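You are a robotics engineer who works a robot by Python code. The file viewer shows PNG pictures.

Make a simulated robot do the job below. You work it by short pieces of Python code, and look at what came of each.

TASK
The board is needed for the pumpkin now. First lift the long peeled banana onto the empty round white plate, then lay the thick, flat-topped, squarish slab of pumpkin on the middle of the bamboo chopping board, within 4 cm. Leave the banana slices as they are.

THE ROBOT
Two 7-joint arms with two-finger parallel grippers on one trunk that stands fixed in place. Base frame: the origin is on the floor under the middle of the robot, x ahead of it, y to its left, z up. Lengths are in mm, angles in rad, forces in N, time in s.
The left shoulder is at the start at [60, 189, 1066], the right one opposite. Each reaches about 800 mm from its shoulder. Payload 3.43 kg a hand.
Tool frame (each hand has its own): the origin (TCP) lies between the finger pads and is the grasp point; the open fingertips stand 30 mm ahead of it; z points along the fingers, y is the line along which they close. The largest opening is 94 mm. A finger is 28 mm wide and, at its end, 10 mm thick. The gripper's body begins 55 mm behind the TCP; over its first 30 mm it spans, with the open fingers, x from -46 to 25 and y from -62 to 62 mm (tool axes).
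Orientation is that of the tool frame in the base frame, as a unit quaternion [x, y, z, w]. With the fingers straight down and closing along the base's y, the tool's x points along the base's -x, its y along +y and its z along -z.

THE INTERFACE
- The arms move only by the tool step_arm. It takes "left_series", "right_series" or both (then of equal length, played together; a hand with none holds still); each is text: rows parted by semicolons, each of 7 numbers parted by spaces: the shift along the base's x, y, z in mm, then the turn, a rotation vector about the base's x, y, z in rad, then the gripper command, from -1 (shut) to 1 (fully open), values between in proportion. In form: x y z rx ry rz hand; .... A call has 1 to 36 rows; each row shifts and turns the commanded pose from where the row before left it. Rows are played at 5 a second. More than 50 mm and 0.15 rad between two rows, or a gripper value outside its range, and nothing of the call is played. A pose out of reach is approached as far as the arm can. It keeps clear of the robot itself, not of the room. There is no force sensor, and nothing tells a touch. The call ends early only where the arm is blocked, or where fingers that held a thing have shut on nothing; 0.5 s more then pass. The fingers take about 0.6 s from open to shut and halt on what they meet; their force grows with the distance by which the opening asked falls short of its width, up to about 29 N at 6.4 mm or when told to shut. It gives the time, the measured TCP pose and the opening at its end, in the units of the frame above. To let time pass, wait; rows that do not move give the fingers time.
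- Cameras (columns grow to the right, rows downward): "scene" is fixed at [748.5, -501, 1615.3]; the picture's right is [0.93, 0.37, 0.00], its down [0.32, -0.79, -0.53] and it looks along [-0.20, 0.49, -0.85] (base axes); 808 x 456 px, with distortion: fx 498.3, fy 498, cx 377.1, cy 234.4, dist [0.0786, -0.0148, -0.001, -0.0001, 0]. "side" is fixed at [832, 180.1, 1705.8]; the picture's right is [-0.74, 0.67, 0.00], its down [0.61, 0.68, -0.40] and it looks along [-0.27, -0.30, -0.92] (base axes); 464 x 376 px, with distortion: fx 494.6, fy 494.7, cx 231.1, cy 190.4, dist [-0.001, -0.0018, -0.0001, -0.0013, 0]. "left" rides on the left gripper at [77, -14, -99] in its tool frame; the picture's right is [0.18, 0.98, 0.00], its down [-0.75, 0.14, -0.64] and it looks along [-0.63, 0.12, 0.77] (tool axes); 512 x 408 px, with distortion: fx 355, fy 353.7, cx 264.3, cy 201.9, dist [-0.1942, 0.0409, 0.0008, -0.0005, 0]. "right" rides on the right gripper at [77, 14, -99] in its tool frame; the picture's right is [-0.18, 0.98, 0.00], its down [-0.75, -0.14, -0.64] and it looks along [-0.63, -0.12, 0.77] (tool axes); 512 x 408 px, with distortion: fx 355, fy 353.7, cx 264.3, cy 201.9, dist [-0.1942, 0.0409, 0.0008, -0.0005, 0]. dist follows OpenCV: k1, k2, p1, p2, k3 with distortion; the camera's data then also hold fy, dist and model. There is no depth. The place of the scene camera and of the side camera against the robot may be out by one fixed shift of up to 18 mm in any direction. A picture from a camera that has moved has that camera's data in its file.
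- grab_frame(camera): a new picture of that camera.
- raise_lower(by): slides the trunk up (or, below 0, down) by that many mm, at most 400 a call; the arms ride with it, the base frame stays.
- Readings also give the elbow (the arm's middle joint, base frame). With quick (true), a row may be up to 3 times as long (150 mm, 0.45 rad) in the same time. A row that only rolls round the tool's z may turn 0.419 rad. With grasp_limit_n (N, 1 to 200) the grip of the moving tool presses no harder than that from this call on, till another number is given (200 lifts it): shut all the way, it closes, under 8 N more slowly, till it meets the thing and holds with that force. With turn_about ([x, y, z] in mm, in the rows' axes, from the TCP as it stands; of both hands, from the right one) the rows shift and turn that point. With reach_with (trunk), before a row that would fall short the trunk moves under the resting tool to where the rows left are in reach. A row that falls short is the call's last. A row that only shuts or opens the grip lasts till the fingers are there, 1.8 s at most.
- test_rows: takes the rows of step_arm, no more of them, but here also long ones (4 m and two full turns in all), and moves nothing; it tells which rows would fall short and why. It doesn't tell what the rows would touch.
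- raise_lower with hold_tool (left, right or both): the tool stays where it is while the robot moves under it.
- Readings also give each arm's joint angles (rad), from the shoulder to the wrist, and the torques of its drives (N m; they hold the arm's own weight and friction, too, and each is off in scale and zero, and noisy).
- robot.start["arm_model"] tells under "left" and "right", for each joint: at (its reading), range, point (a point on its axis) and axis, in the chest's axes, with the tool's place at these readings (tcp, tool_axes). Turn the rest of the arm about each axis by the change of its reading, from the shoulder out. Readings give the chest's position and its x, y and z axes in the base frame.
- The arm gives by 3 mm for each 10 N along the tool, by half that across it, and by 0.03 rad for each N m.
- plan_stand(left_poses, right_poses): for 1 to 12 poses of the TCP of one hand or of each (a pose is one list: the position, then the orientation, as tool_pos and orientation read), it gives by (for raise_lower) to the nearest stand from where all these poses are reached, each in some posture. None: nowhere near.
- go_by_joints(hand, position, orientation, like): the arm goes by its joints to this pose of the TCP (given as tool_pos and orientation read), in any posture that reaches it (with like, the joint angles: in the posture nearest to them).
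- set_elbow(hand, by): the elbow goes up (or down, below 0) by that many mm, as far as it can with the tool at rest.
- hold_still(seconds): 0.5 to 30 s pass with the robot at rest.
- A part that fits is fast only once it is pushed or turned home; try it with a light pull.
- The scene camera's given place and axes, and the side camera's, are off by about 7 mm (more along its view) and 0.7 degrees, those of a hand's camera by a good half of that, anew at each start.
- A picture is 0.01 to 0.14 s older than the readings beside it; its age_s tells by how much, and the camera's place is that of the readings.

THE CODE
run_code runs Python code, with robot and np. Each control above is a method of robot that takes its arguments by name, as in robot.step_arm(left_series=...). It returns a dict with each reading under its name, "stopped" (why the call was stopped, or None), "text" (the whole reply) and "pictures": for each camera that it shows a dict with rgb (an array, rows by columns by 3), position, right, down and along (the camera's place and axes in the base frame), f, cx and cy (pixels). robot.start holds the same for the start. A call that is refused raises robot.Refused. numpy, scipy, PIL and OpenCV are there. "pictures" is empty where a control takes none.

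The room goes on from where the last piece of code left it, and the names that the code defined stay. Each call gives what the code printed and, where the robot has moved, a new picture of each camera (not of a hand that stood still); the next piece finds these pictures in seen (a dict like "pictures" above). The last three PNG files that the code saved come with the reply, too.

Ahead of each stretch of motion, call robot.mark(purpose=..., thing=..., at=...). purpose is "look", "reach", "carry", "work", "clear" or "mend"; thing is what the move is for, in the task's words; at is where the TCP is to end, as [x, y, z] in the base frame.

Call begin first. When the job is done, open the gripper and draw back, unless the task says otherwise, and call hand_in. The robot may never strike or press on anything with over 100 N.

Request:
begin()

```text
The code runs in /workdir/runs/start0.
time_s: 0.0
left_tool_pos: [404.8, 169.9, 1020.5]
left_orientation: [0.001, 1.0, 0.0, -0.001]
left_grip_width: 94.0
left_joint angles: [-0.052, 0.08, 0.304, 1.82, 0.0, 0.937, 0.052]
left_joint torques: [0.62, -8.71, -8.1, -4.67, 0.02, 0.05, -0.03]
left_elbow: [162.4, 184.8, 1361.3]
right_tool_pos: [412.8, -232.2, 1021.8]
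right_orientation: [0.001, 1.0, 0.0, -0.002]
right_grip_width: 94.2
right_joint angles: [0.124, 0.119, 0.286, 1.775, 0.0, 0.96, -0.124]
right_joint torques: [0.27, -9.24, -8.45, -5.05, 0.05, 0.02, -0.06]
right_elbow: [173.6, -201.6, 1356.0]
trunk travel left (down, up): [-638.0, 352.0]
chest position: [1.2, -0.4, 1064.5]
chest axes: [[1.0, -0.0002, -0.0012], [0.0002, 1.0, 0.0001], [0.0012, -0.0001, 1.0]]
at 0 s; pictures: scene, right, left, side
```

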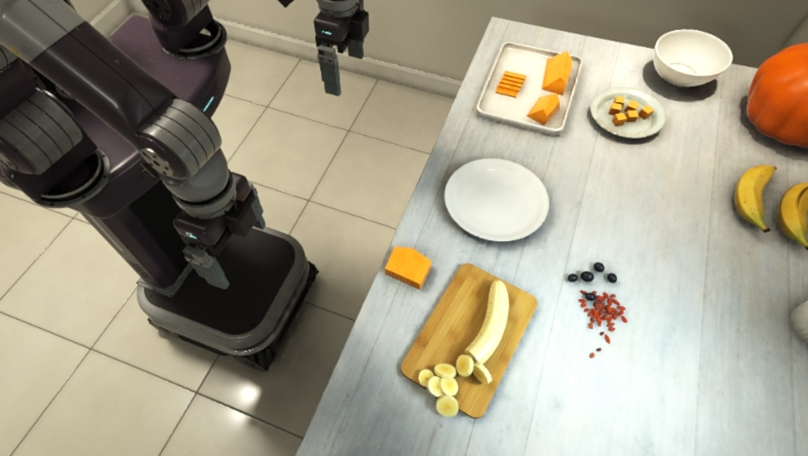

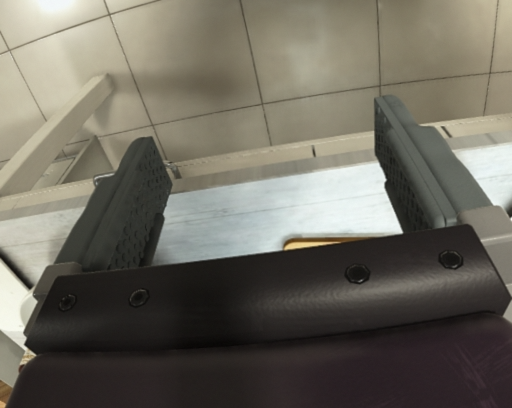

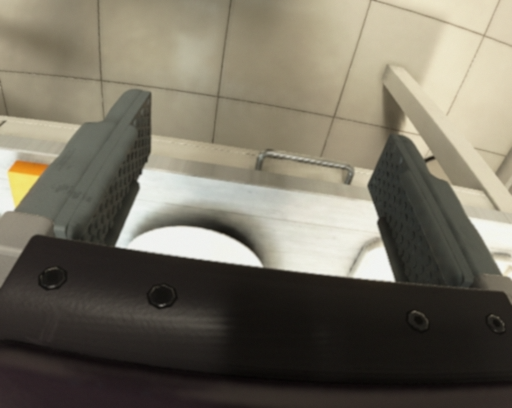

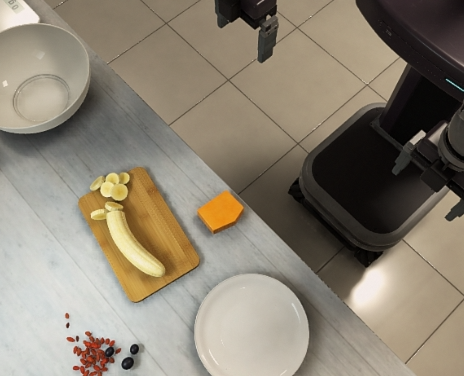

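```python
import cv2, json
from PIL import Image
S=robot.start
print(S.keys())
print(S['arm_model'])
P=S['pictures']
for k,v in P.items():
    print(k,{a:(b if a!='rgb' else b.shape) for a,b in v.items()})
def crop(pic,box,s,name):
    im=Image.fromarray(pic['rgb']).crop(box); im=im.resize((im.width*s,im.height*s),Image.BICUBIC); im.save(name)
crop(P['scene'],(370,230,570,430),5,'a.png')
crop(P['side'],(65,150,265,320),5,'b.png')
crop(P['scene'],(430,20,690,250),4,'c.png')
```

```text
dict_keys(['stopped', 'text', 'time_s', 'left_tool_pos', 'left_orientation', 'left_grip_width', 'left_joint angles', 'left_joint torques', 'left_elbow', 'right_tool_pos', 'right_orientation', 'right_grip_width', 'right_joint angles', 'right_joint torques', 'right_elbow', 'trunk travel left (down, up)', 'chest position', 'chest axes', 'pictures', 'arm_model'])
{'left': {'at': [-0.05219, 0.08046, 0.30299, 1.82108, 0.0, 0.93672, 0.05184], 'range': [[-2.25147, 2.25147], [-0.31416, 2.70526], [-0.45379, 1.65806], [0.03491, 2.56563], [-2.86234, 2.86234], [-2.00713, 0.95993], [-3.00197, 3.00197]], 'point': [[58.8, 189.0, -99.6], [58.7, 189.0, 0.4], [71.3, 188.3, 158.7], [162.6, 183.6, 293.1], [252.7, 178.9, 269.9], [400.9, 171.1, 161.1], [401.0, 171.1, 91.1]], 'axis': [[-0.0012, 0.0001, 1.0], [0.0521, 0.9986, -0.0001], [0.0521, 0.9986, -0.0001], [0.0521, 0.9986, -0.0001], [-0.8054, 0.0421, 0.5913], [0.0521, 0.9986, -0.0001], [-0.0015, 0.0002, 1.0]], 'slides': [False, False, False, False, False, False, False], 'tcp': [401.2, 171.1, -43.9], 'tool_axes': [[-1.0, 0.0003, -0.0015], [0.0003, 1.0, -0.0002], [0.0015, -0.0002, -1.0]]}, 'right': {'at': [0.12339, 0.11921, 0.28693, 1.77535, 0.0, 0.95976, -0.12305], 'range': [[-2.25147, 2.25147], [-0.31416, 2.70526], [-0.45379, 1.65806], [0.03491, 2.56563], [-2.86234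, 2.86234], [-2.00713, 0.95993], [-3.00197, 3.00197]], 'point': [[58.8, -188.7, -99.5], [58.7, -188.7, 0.5], [77.3, -191.0, 158.2], [171.0, -202.6, 290.4], [261.1, -213.8, 269.3], [410.7, -232.3, 164.0], [410.8, -232.3, 94.0]], 'axis': [[0.0012, -0.0001, -1.0], [0.123, 0.9924, 0.0], [0.123, 0.9924, 0.0], [0.123, 0.9924, 0.0], [0.8137, -0.1009, -0.5725], [0.123, 0.9924, 0.0], [0.0014, -0.0002, -1.0]], 'slides': [False, False, False, False, False, False, False], 'tcp': [411.0, -232.4, -41.0], 'tool_axes': [[-1.0, 0.0003, -0.0014], [0.0003, 1.0, -0.0002], [0.0014, -0.0002, -1.0]]}}
scene {'position': array([ 748.5, -501. , 1615.3]), 'right': array([0.9281, 0.3724, 0.    ]), 'down': array([ 0.3168, -0.7894, -0.5259]), 'along': array([-0.1959,  0.4881, -0.8506]), 'f': 498.3, 'cx': 377.1, 'cy': 234.4, 'fy': 498.0, 'dist': array([ 0.0786, -0.0148, -0.001 , -0.0001,  0.    ]), 'model': 'radial', 'age_s': 0.096, 'rgb': (456, 808, 3)}
right {'position': array([ 336.5, -217.6, 1122.8]), 'right': array([ 0.1846,  0.9828, -0.0022]), 'down': array([ 0.7556, -0.1405,  0.6398]), 'along': array([ 0.6285, -0.1198, -0.7686]), 'f': 355.0, 'cx': 264.3, 'cy': 201.9, 'fy': 353.7, 'dist': array([-0.1942,  0.0409,  0.0008, -0.0005,  0.    ]), 'model': 'radial', 'age_s': 0.038, 'rgb': (408, 512, 3)}
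left {'position': array([ 326.5,  156.6, 1120.7]), 'right': array([-0.1836,  0.983 ,  0.0011]), 'down': array([0.7541, 0.1401, 0.6416]), 'along': array([ 0.6306,  0.1187, -0.7671]), 'f': 355.0, 'cx': 264.3, 'cy': 201.9, 'fy': 353.7, 'dist': array([-0.1942,  0.0409,  0.0008, -0.0005,  0.    ]), 'model': 'radial', 'age_s': 0.028, 'rgb': (408, 512, 3)}
side {'position': array([ 832. ,  180.1, 1705.8]), 'right': array([-0.7428,  0.6695,  0.    ]), 'down': array([ 0.6137,  0.681 , -0.3995]), 'along': array([-0.2675, -0.2968, -0.9167]), 'f': 494.6, 'cx': 231.1, 'cy': 190.4, 'fy': 494.7, 'dist': array([-0.001 , -0.0018, -0.0001, -0.0013,  0.    ]), 'model': 'radial', 'age_s': 0.044, 'rgb': (376, 464, 3)}
at 0 s; pictures: a.png, b.png, c.png
```

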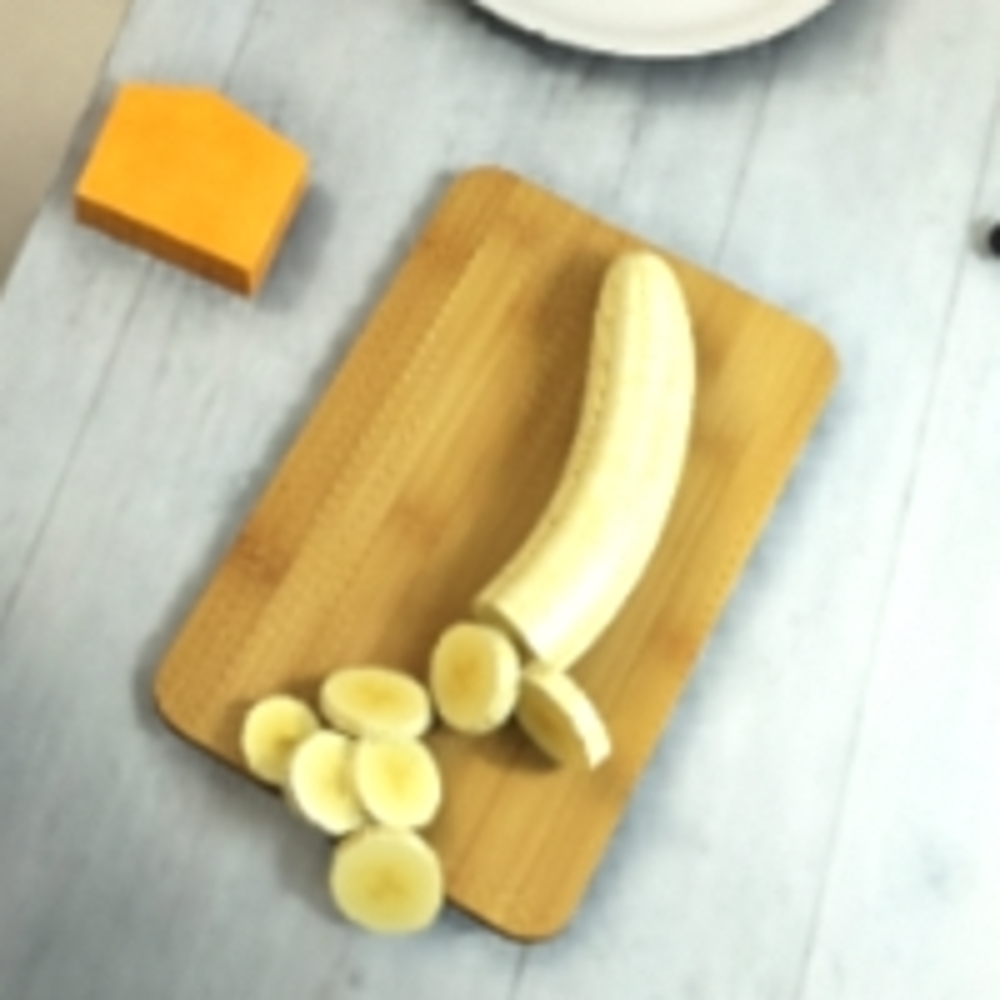

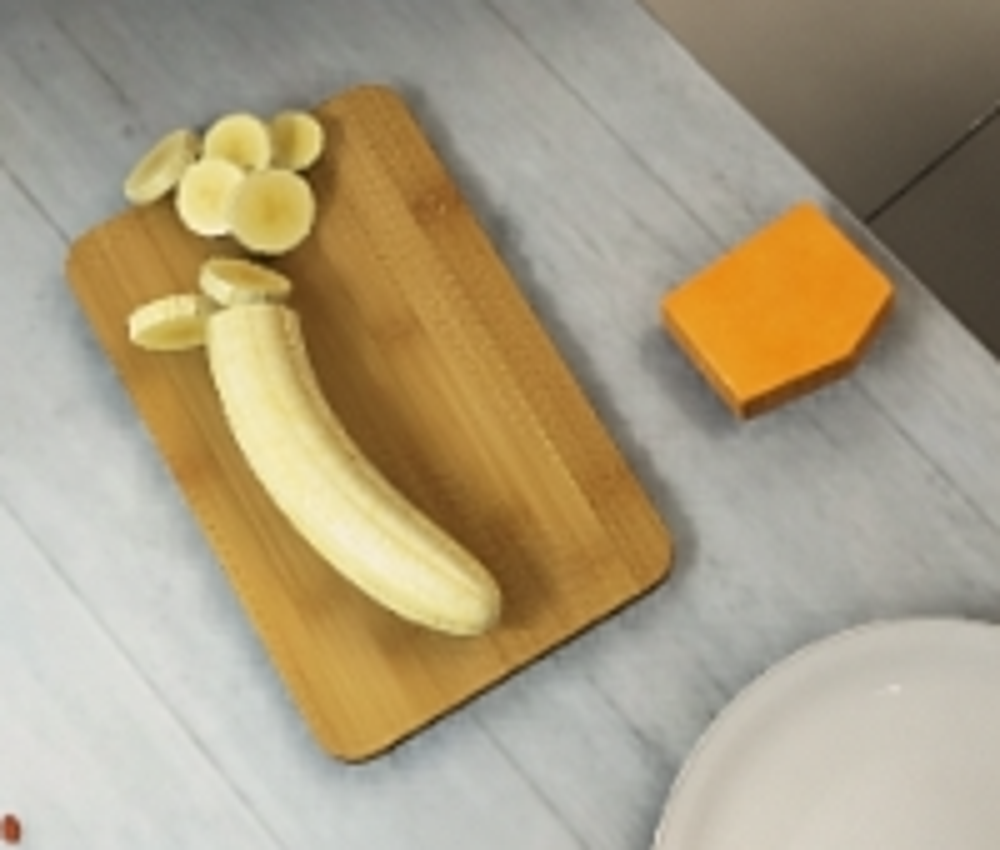

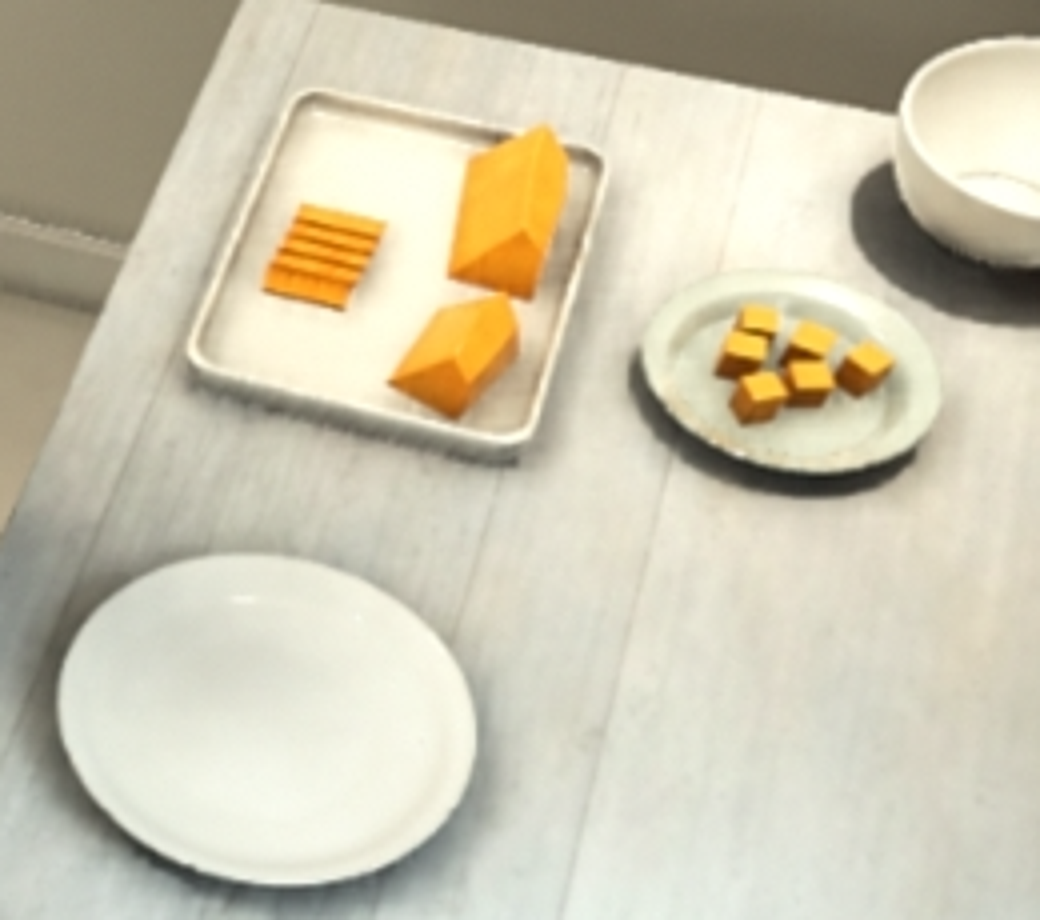

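```python
from scipy.spatial.transform import Rotation as Rot
def KD(p): return np.array([[p['f'],0,p['cx']],[0,p.get('fy',p['f']),p['cy']],[0,0,1.]]),np.array(p['dist'],float)
def RM(p): return np.array([p['right'],p['down'],p['along']])
def ray(p,uv):
    K,D=KD(p)
    n=cv2.undistortPointsIter(np.array([[uv]],float),K,D,None,None,(cv2.TERM_CRITERIA_COUNT|cv2.TERM_CRITERIA_EPS,100,1e-9))[0,0]
    d=RM(p).T@np.array([n[0],n[1],1]); return np.array(p['position'],float),d/np.linalg.norm(d)
def proj(p,X):
    K,D=KD(p); X=np.atleast_2d(np.array(X,float)); c=(X-p['position'])@RM(p).T
    return cv2.projectPoints(c,np.zeros(3),np.zeros(3),K,D)[0][:,0]
def onz(p,uv,z):
    o,d=ray(p,uv); return o+d*(z-o[2])/d[2]
def tri(*obs):
    A=np.zeros((3,3));b=np.zeros(3);rs=[]
    for p,uv in obs:
        o,d=ray(p,uv);M=np.eye(3)-np.outer(d,d);A+=M;b+=M@o;rs.append((o,M))
    X=np.linalg.solve(A,b); return X,[np.linalg.norm(M@(X-o)) for o,M in rs]
np.set_printoptions(precision=1,suppress=True)
fa=lambda u,v:(370+u/5-.5,230+v/5-.5)
fb=lambda u,v:(65+u/5-.5,150+v/5-.5)
pairs={'A':((75,192),(808,202)),'B':((248,268),(663,298)),'C':((309,158),(741,401)),'D':((215,90),(848,356)),'E':((124,82),(895,285)),
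'bd1':((483,167),(673,562)),'bd2':((834,347),(349,761)),'bd3':((545,937),(69,255)),'bd4':((157,700),(380,87)),
'slice_a':((376,696),(273,207)),'slice_b':((398,778),(213,196)),'slice_c':((279,738),(296,140)),'tip':((640,262),(488,612))}
for k,(a,b) in pairs.items():
    print(k,*tri((P['scene'],fa(*a)),(P['side'],fb(*b))))
crop(P['left'],(0,100,256,300),4,'a.png')
crop(P['right'],(200,130,456,300),4,'b.png')
crop(P['scene'],(150,0,400,310),4,'c.png')
```

```text
A [ 595.5 -109.9  834. ] [np.float64(11.10853521195481), np.float64(11.108535211954708)]
B [ 662.7 -116.7  836.2] [np.float64(10.909906206198377), np.float64(10.909906206198414)]
C [667.9 -66.6 834.8] [np.float64(11.317949455469535), np.float64(11.317949455469567)]
D [627.2 -52.8 835.6] [np.float64(11.62903624029526), np.float64(11.629036240294964)]
E [595.1 -61.8 835.8] [np.float64(11.82814947033679), np.float64(11.828149470336982)]
bd1 [725.5 -40.3 822.9] [np.float64(11.98413053278937), np.float64(11.984130532789338)]
bd2 [857.1 -63.2 821.3] [np.float64(11.446656082527662), np.float64(11.446656082527866)]
bd3 [ 818.  -288.8  823.8] [np.float64(10.738538682175996), np.float64(10.738538682176024)]
bd4 [ 684.8 -265.3  822.4] [np.float64(10.854622334223547), np.float64(10.854622334223967)]
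slice_a [ 749.2 -243.9  839.9] [np.float64(10.527195004725602), np.float64(10.527195004725396)]
slice_b [ 763.1 -264.5  837. ] [np.float64(10.482070071703182), np.float64(10.482070071702996)]
slice_c [ 724.8 -264.8  831.3] [np.float64(10.905476589933118), np.float64(10.905476589933135)]
tip [787.2 -66.4 839.9] [np.float64(10.76522369782316), np.float64(10.765223697823116)]
at 0 s; pictures: a.png, b.png, c.png
```

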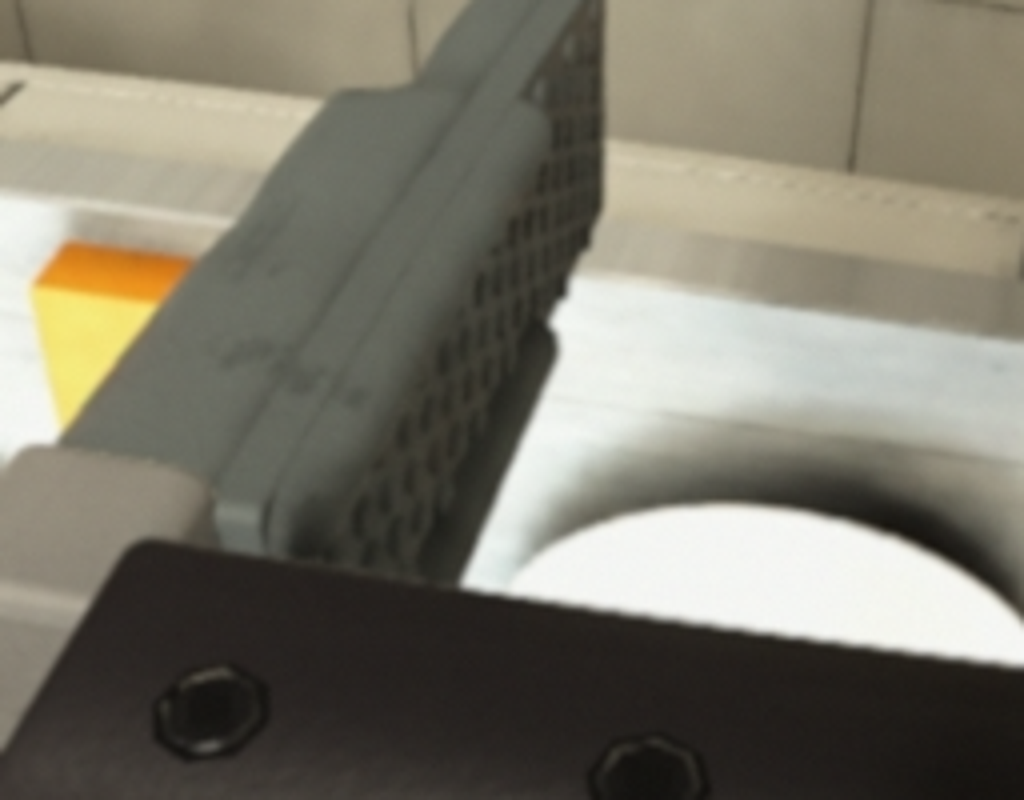

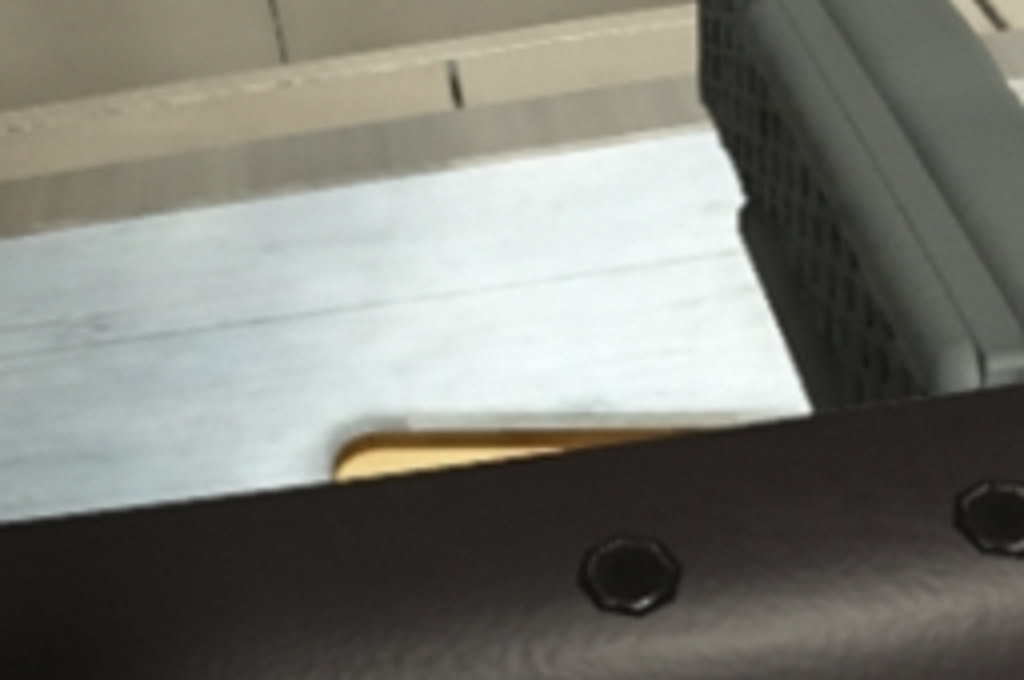

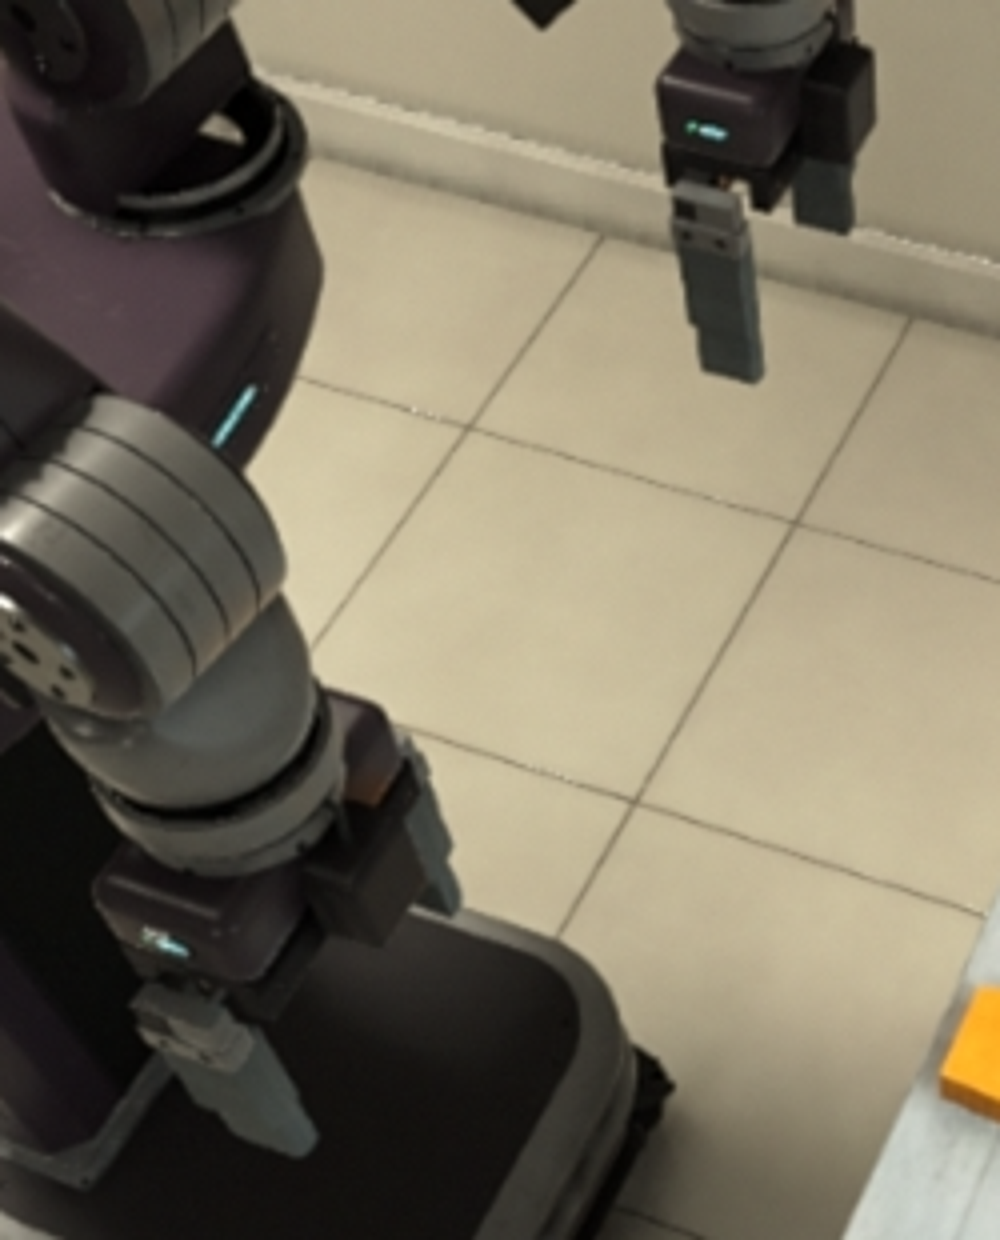

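```python
def toolpts(r,h,pts):
    return np.array(r[h+'_tool_pos'])+Rot.from_quat(r[h+'_orientation']).apply(pts)
from PIL import ImageDraw
def over(pic,box,s,polys,name=None,pts=None):
    im=Image.fromarray(pic['rgb']).crop(box); im=im.resize((im.width*s,im.height*s),Image.BICUBIC); d=ImageDraw.Draw(im)
    for pl in polys:
        q=(proj(pic,pl)+.5-np.array(box[:2]))*s
        if len(q)==1: d.ellipse([q[0,0]-3,q[0,1]-3,q[0,0]+3,q[0,1]+3],outline='red')
        else: d.line([tuple(x) for x in q]+[tuple(q[0])],fill='red',width=1)
    if name: im.save(name)
    return im
def tips(r,h):
    w=r[h+'_grip_width']/2
    return [toolpts(r,h,[[-14,s*w,30],[14,s*w,30],[14,s*(w+10),30],[-14,s*(w+10),30]]) for s in(1,-1)]
def avgframe(c,n=6):
    ps=[robot.grab_frame(camera=c)['pictures'][c] for i in range(n)]
    p=dict(ps[0]); p['rgb']=np.mean([q['rgb'] for q in ps],0).round().astype(np.uint8); return p
P0={c:avgframe(c) for c in P}
T=tips(S,'left')+tips(S,'right')
def hcat(ims,name):
    W=sum(i.width for i in ims);H=max(i.height for i in ims);o=Image.new('RGB',(W,H));x=0
    for i in ims:o.paste(i,(x,0));x+=i.width
    o.save(name)
hcat([over(P0['scene'],(300,20,380,110),8,T),over(P0['scene'],(180,190,280,300),8,T)],'a.png')
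hcat([over(P0['side'],(205,0,290,80),8,T),over(P0['side'],(380,130,464,235),8,T)],'b.png')
hcat([over(P0['left'],(0,0,512,408),2,T[:2]),over(P0['right'],(0,0,512,408),2,T[2:])],'c.png')
```

```text
at 0 s; pictures: a.png, b.png
```

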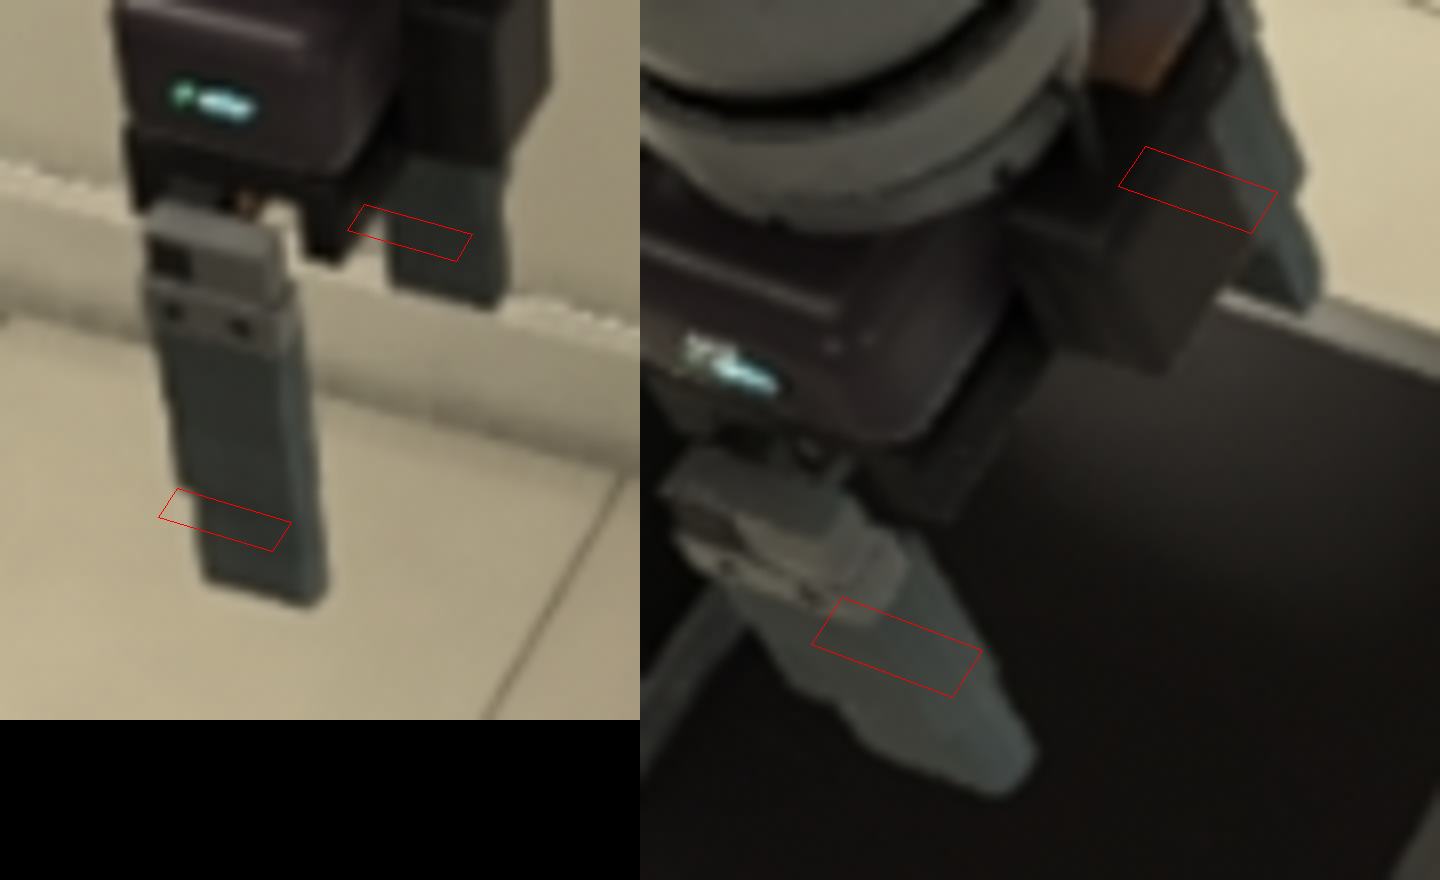

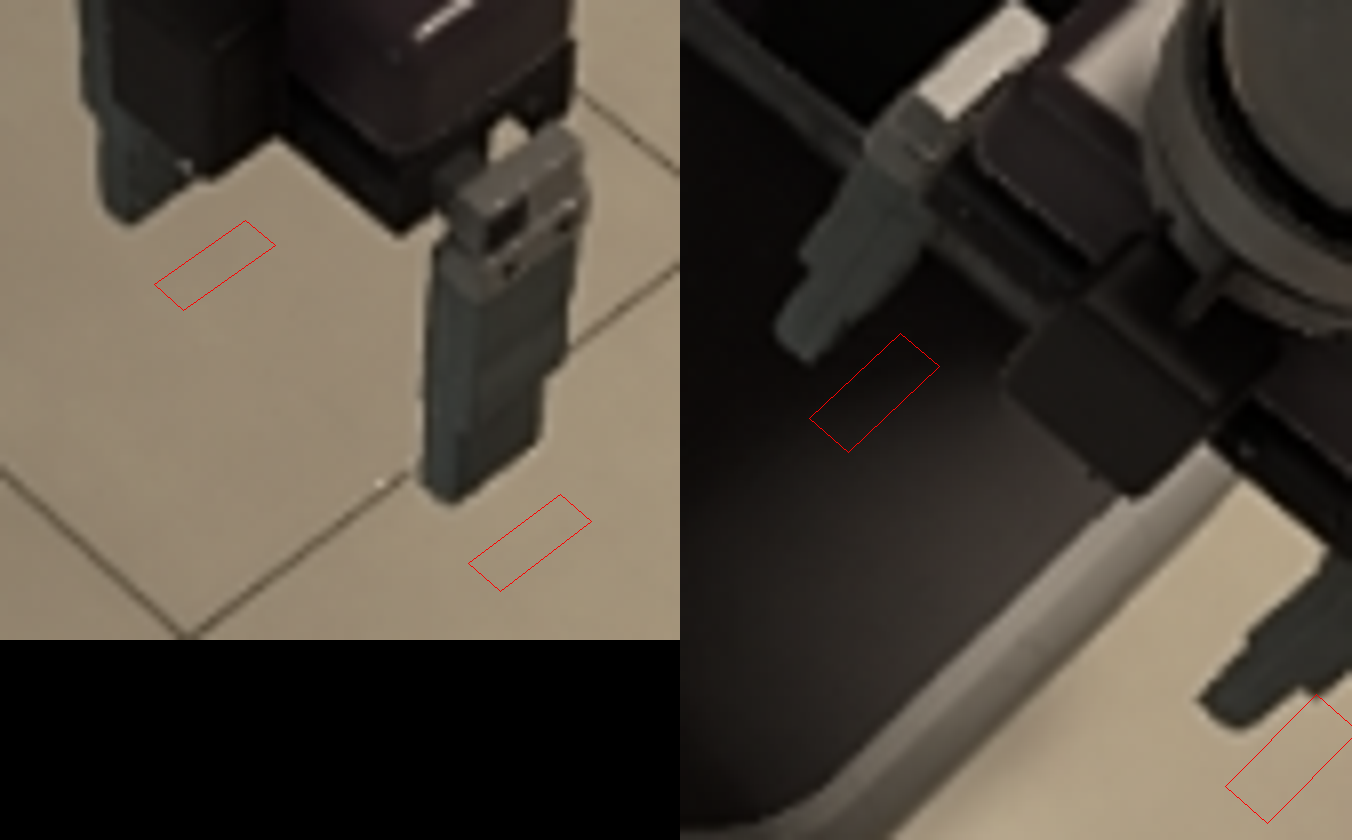

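View /workdir/runs/start0/c.png

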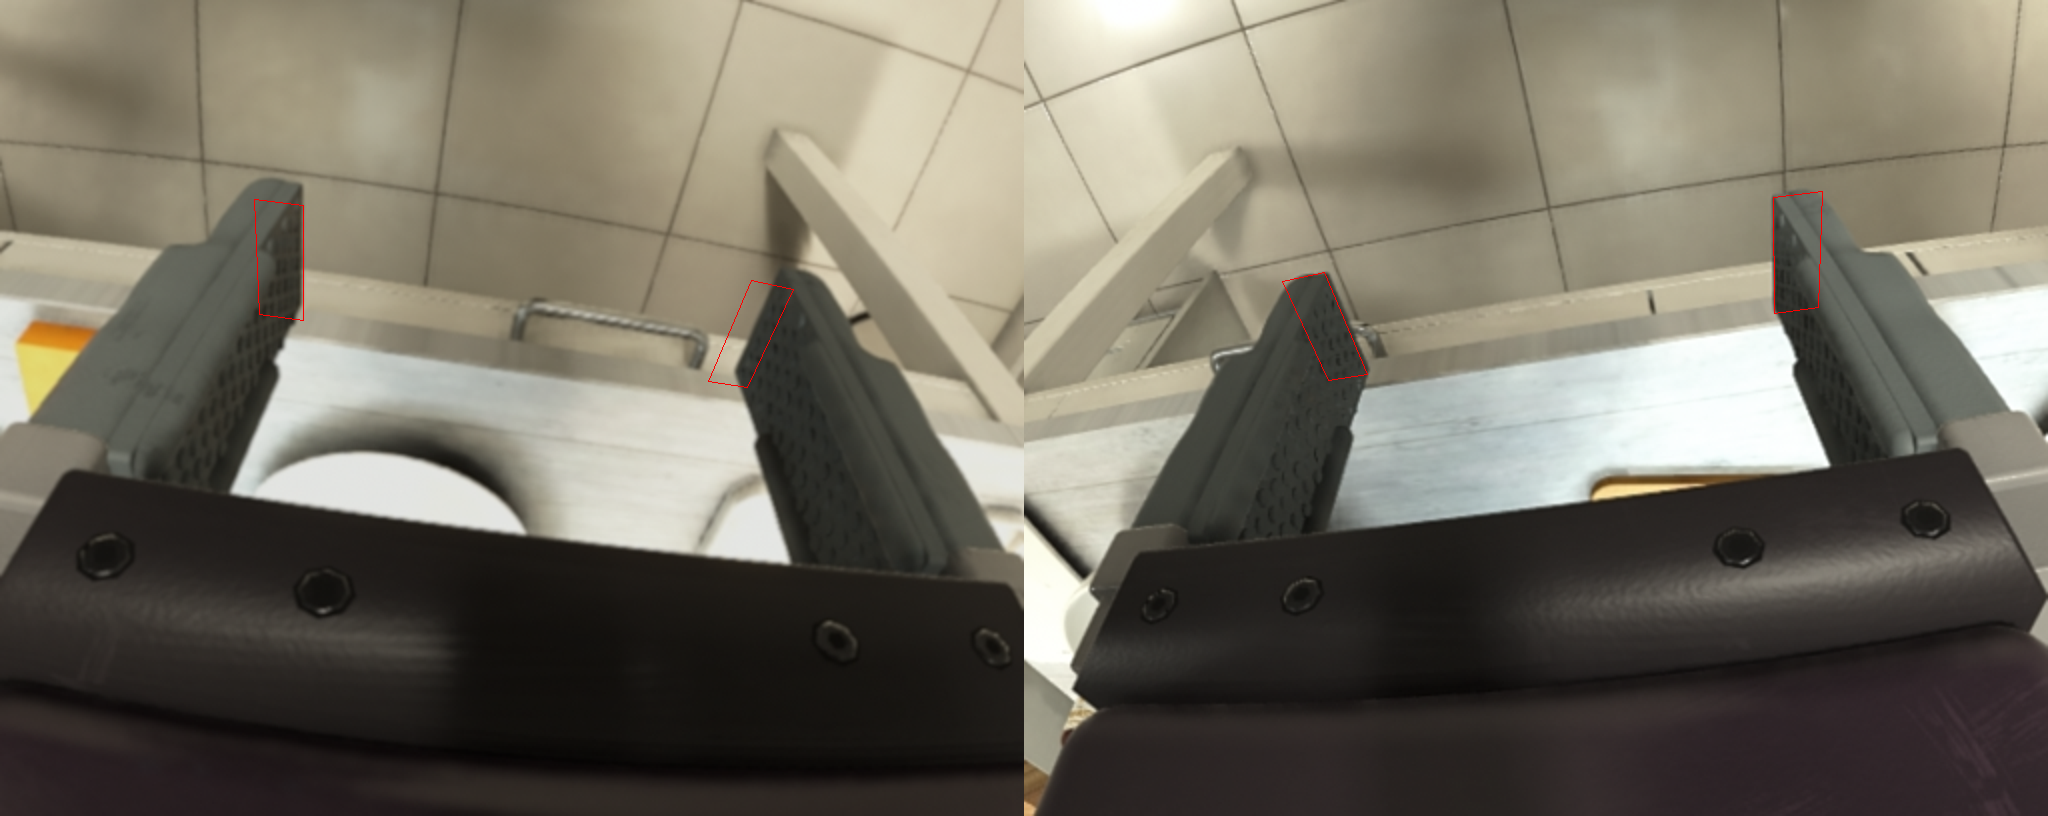

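```python
over(P0['scene'],(0,0,808,456),2,[],'d.png')
over(P0['side'],(0,0,464,376),3,[],'e.png')
```

```text
at 0 s; pictures: d.png, e.png
```

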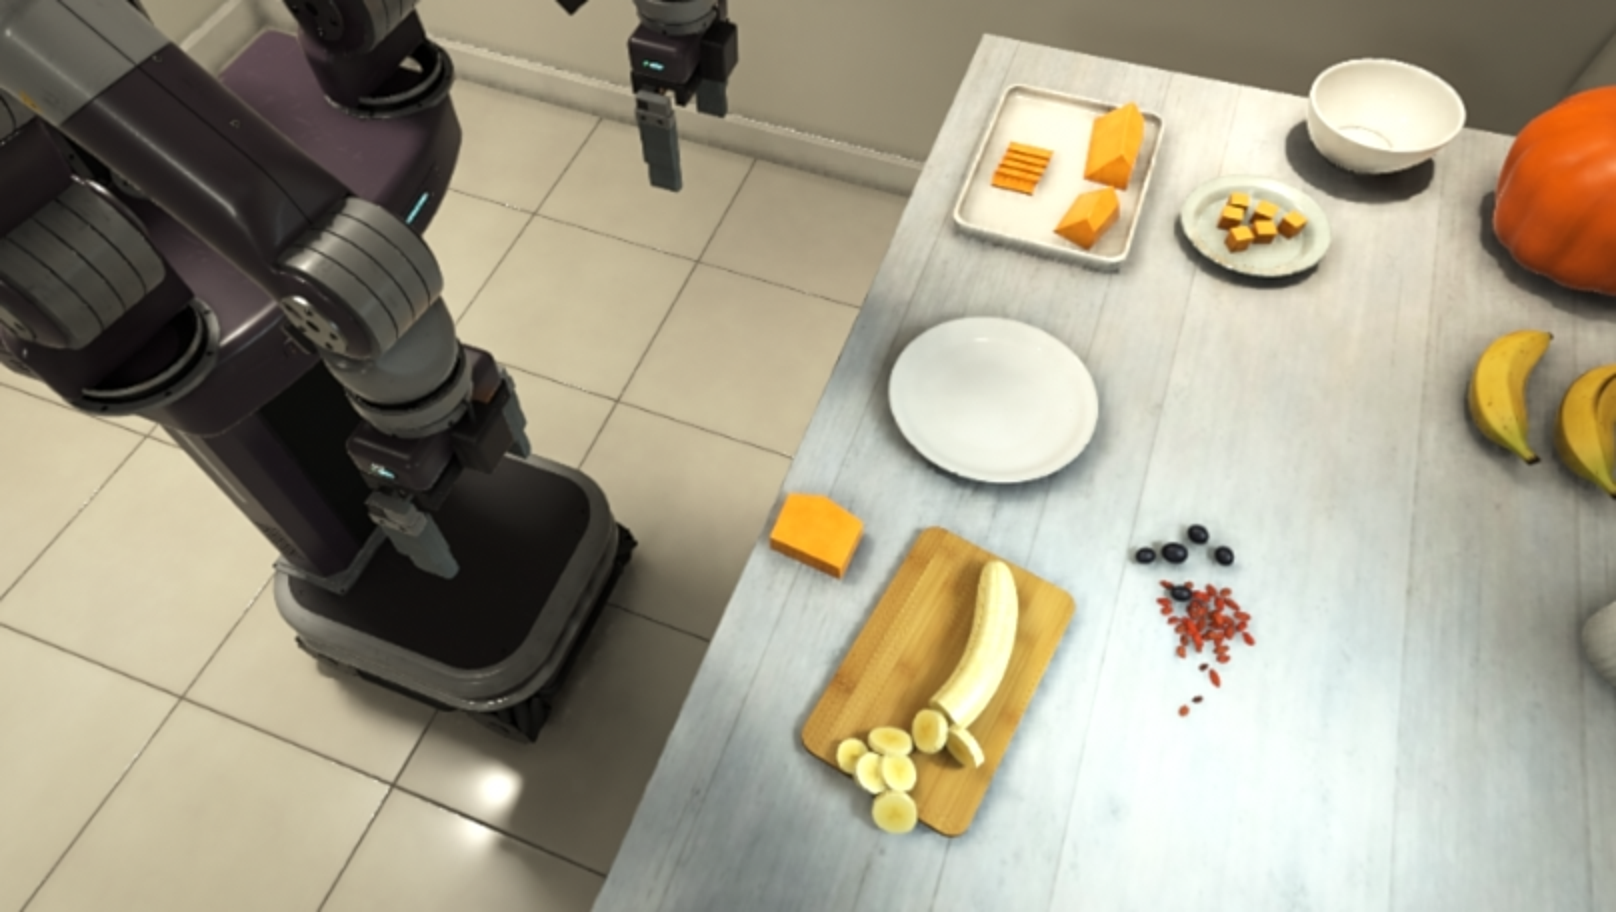

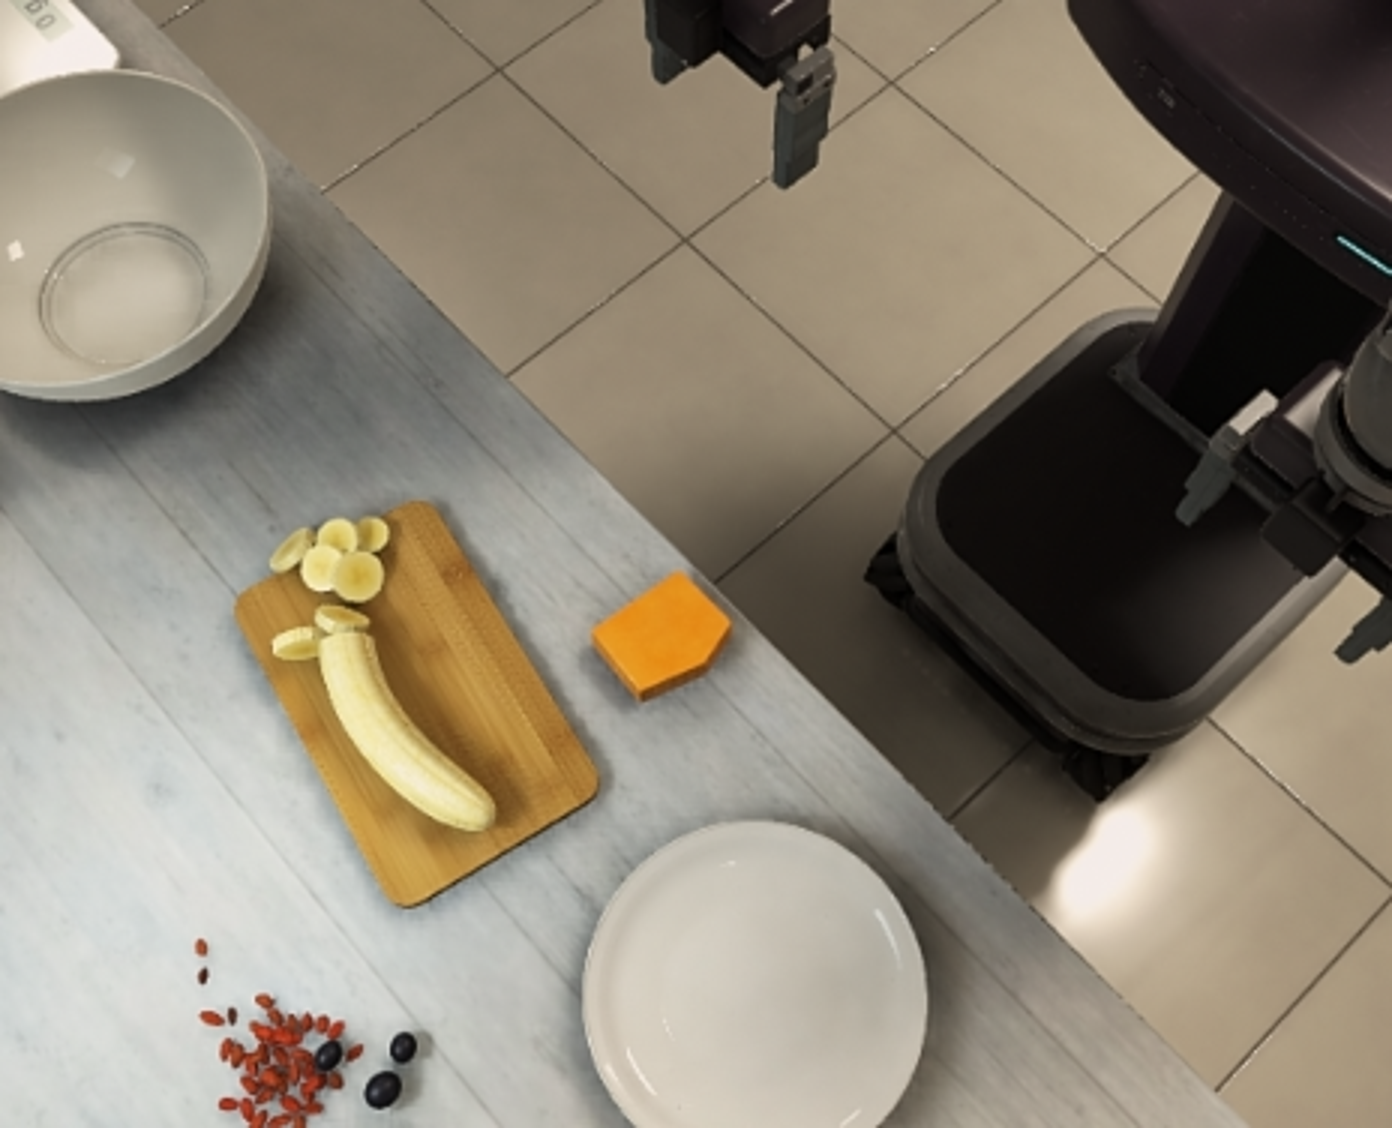

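```python
f2=lambda u,v:(u/2-.5,v/2-.5); f3=lambda u,v:(u/3-.5,v/3-.5); f2r=lambda u,v:((u-1024)/2-.5,v/2-.5)
floor={'scene':[f2(*x) for x in [(535,213),(697,262),(618,400),(181,696),(392,785),(149,434)]],
'side':[f3(*x) for x in [(498,69),(686,240),(893,431),(891,82),(1102,253)]],
'left':[f2(*x) for x in [(203,160),(438,194),(669,233),(968,70)]],
'right':[f2r(*x) for x in [(1245,29),(1044,100),(1549,208),(1784,173),(2004,147),(1329,250)]]}
for c in floor:
    for uv in floor[c]: print(c,onz(P0[c],uv,0))
```

```text
scene [-333.8  870.4    0. ]
scene [ 60.7 872.6   0. ]
scene [ 62.6 475.8   0. ]
scene [-331.5 -327.1    0. ]
scene [  63.9 -328.     0. ]
scene [-720.7   71.    -0. ]
side [    8.  -1166.2     0. ]
side [   5.6 -754.9    0. ]
side [   6.  -348.7    0. ]
side [-404.9 -762.2    0. ]
side [-408.3 -353.1    0. ]
left [ 817.6 -309.5    0. ]
left [821.4  94.3   0. ]
left [819.  496.6   0. ]
left [415.5 900.9   0. ]
right [ 428.  -718.5    0. ]
right [  428.2 -1120.3     0. ]
right [ 825.7 -319.9    0. ]
right [827.1  80.    0. ]
right [824.3 480.7   0. ]
right [ 826.2 -720.2    0. ]
at 0 s; pictures: none, as the robot has not moved
```

```python
from scipy.optimize import least_squares
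def g8(o,off=0): return lambda u,v:(o[0]+(u-off)/8-.5,o[1]+v/8-.5)
known=[] # cam, pic, X, uv, sigma
def addk(c,h,f,lst,sg,r=S,PP=P0):
    for tp,uv in lst: known.append((c,PP[c],toolpts(r,h,[tp[0],tp[1],30]),f(*uv),sg))
addk('scene','left',g8((300,20)),[((-14,-57),(311,609)),((14,-57),(203,582)),((-14,47),(496,310)),((14,47),(390,287))],.8)
addk('scene','right',g8((180,190),640),[((-14,-57),(1005,800)),((-14,-47),(1038,752)),((-14,47),(1307,317))],.8)
addk('side','right',g8((205,0)),[((-14,57),(450,507)),((14,57),(540,440)),((-14,47),(422,484)),((-14,-47),(130,228)),((-14,-57),(102,203))],.8)
addk('side','left',g8((380,130),680),[((-14,-47),(810,366)),((-14,-57),(772,333)),((-14,47),(1197,700)),((-14,57),(1238,735))],.8)
addk('right','right',f2r,[((14,47),(1774,195)),((-14,47),(1776,312)),((14,-47),(1328,272)),((-14,-47),(1366,372))],2.5)
addk('left','left',f2,[((14,-47),(302,184)),((-14,-47),(302,303)),((14,47),(783,268)),((-14,47),(736,373))],2.5)
obs={k:[('scene',P0['scene'],fa(*a),.5 if len(k)==1 else 1.),('side',P0['side'],fb(*b),.5 if len(k)==1 else 1.)] for k,(a,b) in pairs.items()}
for k,(a,b) in {'bb1':((1145,555),(403,1047)),'bb2':((1174,552),(383,1090)),'bb3':((1181,593),(328,1055)),'g1':((1184,710),(201,946)),'g2':((1197,699),(203,975)),'g3':((1215,678),(211,1018)),'g4':((1204,667),(232,1015))}.items():
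    obs[k]=[('scene',P0['scene'],f2(*a),.5),('side',P0['side'],f3(*b),.5)]
obs['A'].append(('left',P0['left'],(32/4-.5,100+286/4-.5),1.))
cams=['scene','side','left','right']
def corr(p,d):
    q=dict(p);R=RM(p); q['position']=np.array(p['position'])+R.T@d[:3]
    R2=Rot.from_rotvec(d[3:]/1000).as_matrix()@R; q['right'],q['down'],q['along']=R2; return q
def fit(verbose=True):
    names=list(obs)
    fl=[(c,uv,np.round((onz(P0[c],uv,0)[:2]-[25,80])/400)) for c in floor for uv in floor[c]]
    x0=np.r_[np.zeros(24),25,80,400,0,np.concatenate([tri(*[(o[1],o[2]) for o in obs[n]])[0] for n in names])]
    def res(x):
        d={c:x[6*i:6*i+6] for i,c in enumerate(cams)};r=[]
        for c in cams: r+=list(d[c]/(np.array([12,12,14,10,10,10]) if c in('scene','side') else np.array([3,3,6,6,6,6])))
        for c,p,X,uv,s in known: r+=list((proj(corr(p,d[c]),X)[0]-uv)/s)
        a=x[27]/1000;M=np.array([[np.cos(a),-np.sin(a)],[np.sin(a),np.cos(a)]])
        for c,uv,ij in fl: r+=list((proj(corr(P0[c],d[c]),np.r_[x[24:26]+M@ij*x[26],0])[0]-uv)/.6)
        for i,n in enumerate(names):
            for c,p,uv,s in obs[n]: r+=list((proj(corr(p,d[c]),x[28+3*i:31+3*i])[0]-uv)/s)
        return np.array(r)
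    s=least_squares(res,x0,loss='soft_l1',f_scale=2);x=s.x
    sd=np.sqrt(np.diag(np.linalg.inv(s.jac.T@s.jac)))
    D={c:x[6*i:6*i+6] for i,c in enumerate(cams)};X={n:x[28+3*i:31+3*i] for i,n in enumerate(names)}
    if verbose:
        print(D,x[24:28],np.sqrt(np.mean(s.fun**2)),np.abs(s.fun).max())
        for i,n in enumerate(names): print(n,X[n],sd[28+3*i:31+3*i])
    return D,X
D,X=fit()
C0={c:corr(P0[c],D[c]) for c in cams}
```

```text
{'scene': array([ -1.9, -13.1,  10.4,  -1.9,  12.9, -11. ]), 'side': array([ 10.5,   2.8,   5.8,  14.4,   1.9, -10.8]), 'left': array([-1.8,  1. , 10.3,  3. ,  9.1,  0.9]), 'right': array([-0.3,  0.6, -1. ,  0.7,  0.6, -4.1])} [ 27.6  84.6 400.8  -3. ] 0.4554712057644905 1.7115559723170213
A [585.1 -94.8 820.2] [0.9 0.8 1.4]
B [ 652.9 -102.1  822.5] [1.  0.9 2.1]
C [658.5 -51.8 821.4] [1.  0.9 2.1]
D [617.4 -37.6 822.2] [1.  0.9 2. ]
E [585.1 -46.5 822.2] [1.  0.9 2. ]
bd1 [716.7 -25.7 809.4] [1.5 1.6 3.7]
bd2 [849.3 -49.7 808.1] [1.5 1.6 3.7]
bd3 [ 808.9 -276.4  808.3] [1.5 1.5 3.8]
bd4 [ 674.2 -251.9  806.6] [1.5 1.5 3.7]
slice_a [ 739.5 -230.6  825.3] [1.5 1.5 3.6]
slice_b [ 753.4 -251.5  822.1] [1.5 1.5 3.6]
slice_c [ 714.8 -251.6  815.9] [1.5 1.5 3.7]
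tip [778.8 -52.5 827. ] [1.4 1.6 3.6]
bb1 [898.4  13.4 810.6] [1.1 1.2 2.4]
bb2 [920.8  24.5 812.2] [1.2 1.2 2.5]
bb3 [932.8 -12.2 810.5] [1.2 1.2 2.5]
g1 [ 951.9 -113.6  805.9] [1.2 1.2 2.5]
g2 [960.8 -99.5 804.1] [1.2 1.2 2.5]
g3 [971.4 -76.2 804.5] [1.3 1.2 2.6]
g4 [961.8 -69.5 803.9] [1.2 1.2 2.5]
at 0 s; pictures: none, as the robot has not moved
```

```python
def ortho(p,z,xr,yr,s=3,grid=20):
    xs=np.arange(xr[0],xr[1],1/s);ys=np.arange(yr[1],yr[0],-1/s)
    G=np.stack(np.meshgrid(xs,ys),-1);pts=np.c_[G.reshape(-1,2),np.full(G.shape[0]*G.shape[1],z)]
    c=(pts-p['position'])@RM(p).T;n=c[:,:2]/c[:,2:];r2=(n**2).sum(1);k1,k2,p1,p2,k3=p['dist']
    rad=1+k1*r2+k2*r2**2
    u=p['f']*(n[:,0]*rad+2*p1*n[:,0]*n[:,1]+p2*(r2+2*n[:,0]**2))+p['cx'];v=p['fy']*(n[:,1]*rad+p1*(r2+2*n[:,1]**2)+2*p2*n[:,0]*n[:,1])+p['cy']
    im=Image.fromarray(cv2.remap(p['rgb'],u.reshape(G.shape[:2]).astype('f4'),v.reshape(G.shape[:2]).astype('f4'),cv2.INTER_CUBIC));d=ImageDraw.Draw(im,'RGBA')
    for x in range(xr[0],xr[1],grid): d.line([((x-xr[0])*s,0),((x-xr[0])*s,im.height)],fill=(0,0,255,60));d.text(((x-xr[0])*s+2,2),str(x),fill='blue')
    for y in range(yr[0],yr[1],grid): d.line([(0,(yr[1]-y)*s),(im.width,(yr[1]-y)*s)],fill=(0,0,255,60));d.text((2,(yr[1]-y)*s-11),str(y),fill='blue')
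    return im
hcat([ortho(C0[c],823,(560,880),(-320,0)) for c in('scene','side')],'a.png')
# plate rim
rs=[(430+u/4-.5,20+v/4-.5) for u,v in [(58,700),(250,553),(477,740),(290,884),(100,608),(400,606),(430,833),(120,818)]]
rd=[f3(*x) for x in [(583,995),(755,820),(928,998),(632,872),(880,873),(880,1122),(625,1120)]]
def rr(x): return [np.linalg.norm(onz(C0[c],uv,x[2])[:2]-x[:2])-x[3] for c,l in(('scene',rs),('side',rd)) for uv in l]
s=least_squares(rr,[700,130,820,100]);print(s.x,s.fun);plate=s.x
circ=[[plate[0]+plate[3]*np.cos(t),plate[1]+plate[3]*np.sin(t),plate[2]] for t in np.linspace(0,2*np.pi,60)]
hcat([over(C0['scene'],(430,145,565,255),5,[circ]),over(C0['side'],(180,260,320,376),5,[circ]),over(C0['left'],(100,180,300,300),3,[circ])],'b.png')
print('slab base',tri((C0['scene'],fa(250,296)),(C0['side'],fb(665,322))), onz(C0['scene'],fa(250,296),800),onz(C0['side'],fb(744,421),800),onz(C0['left'],(66/4-.5,100+241/4-.5),800))
```

```text
[729.7 127.8 822.   98.9] [ 0.8 -0.   0.5 -0.1 -0.4 -1.7 -0.8 -1.6 -0.2  0.   0.  -0.1  1.5 -0.4
  2.4]
slab base (array([ 654.6, -101.5,  800.3]), [np.float64(0.08572000423115575), np.float64(0.08572000423116934)]) [ 654.5 -101.3  800. ] [658.8 -51.  800. ] [583.6 -94.8 800. ]
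at 0 s; pictures: a.png, b.png
```

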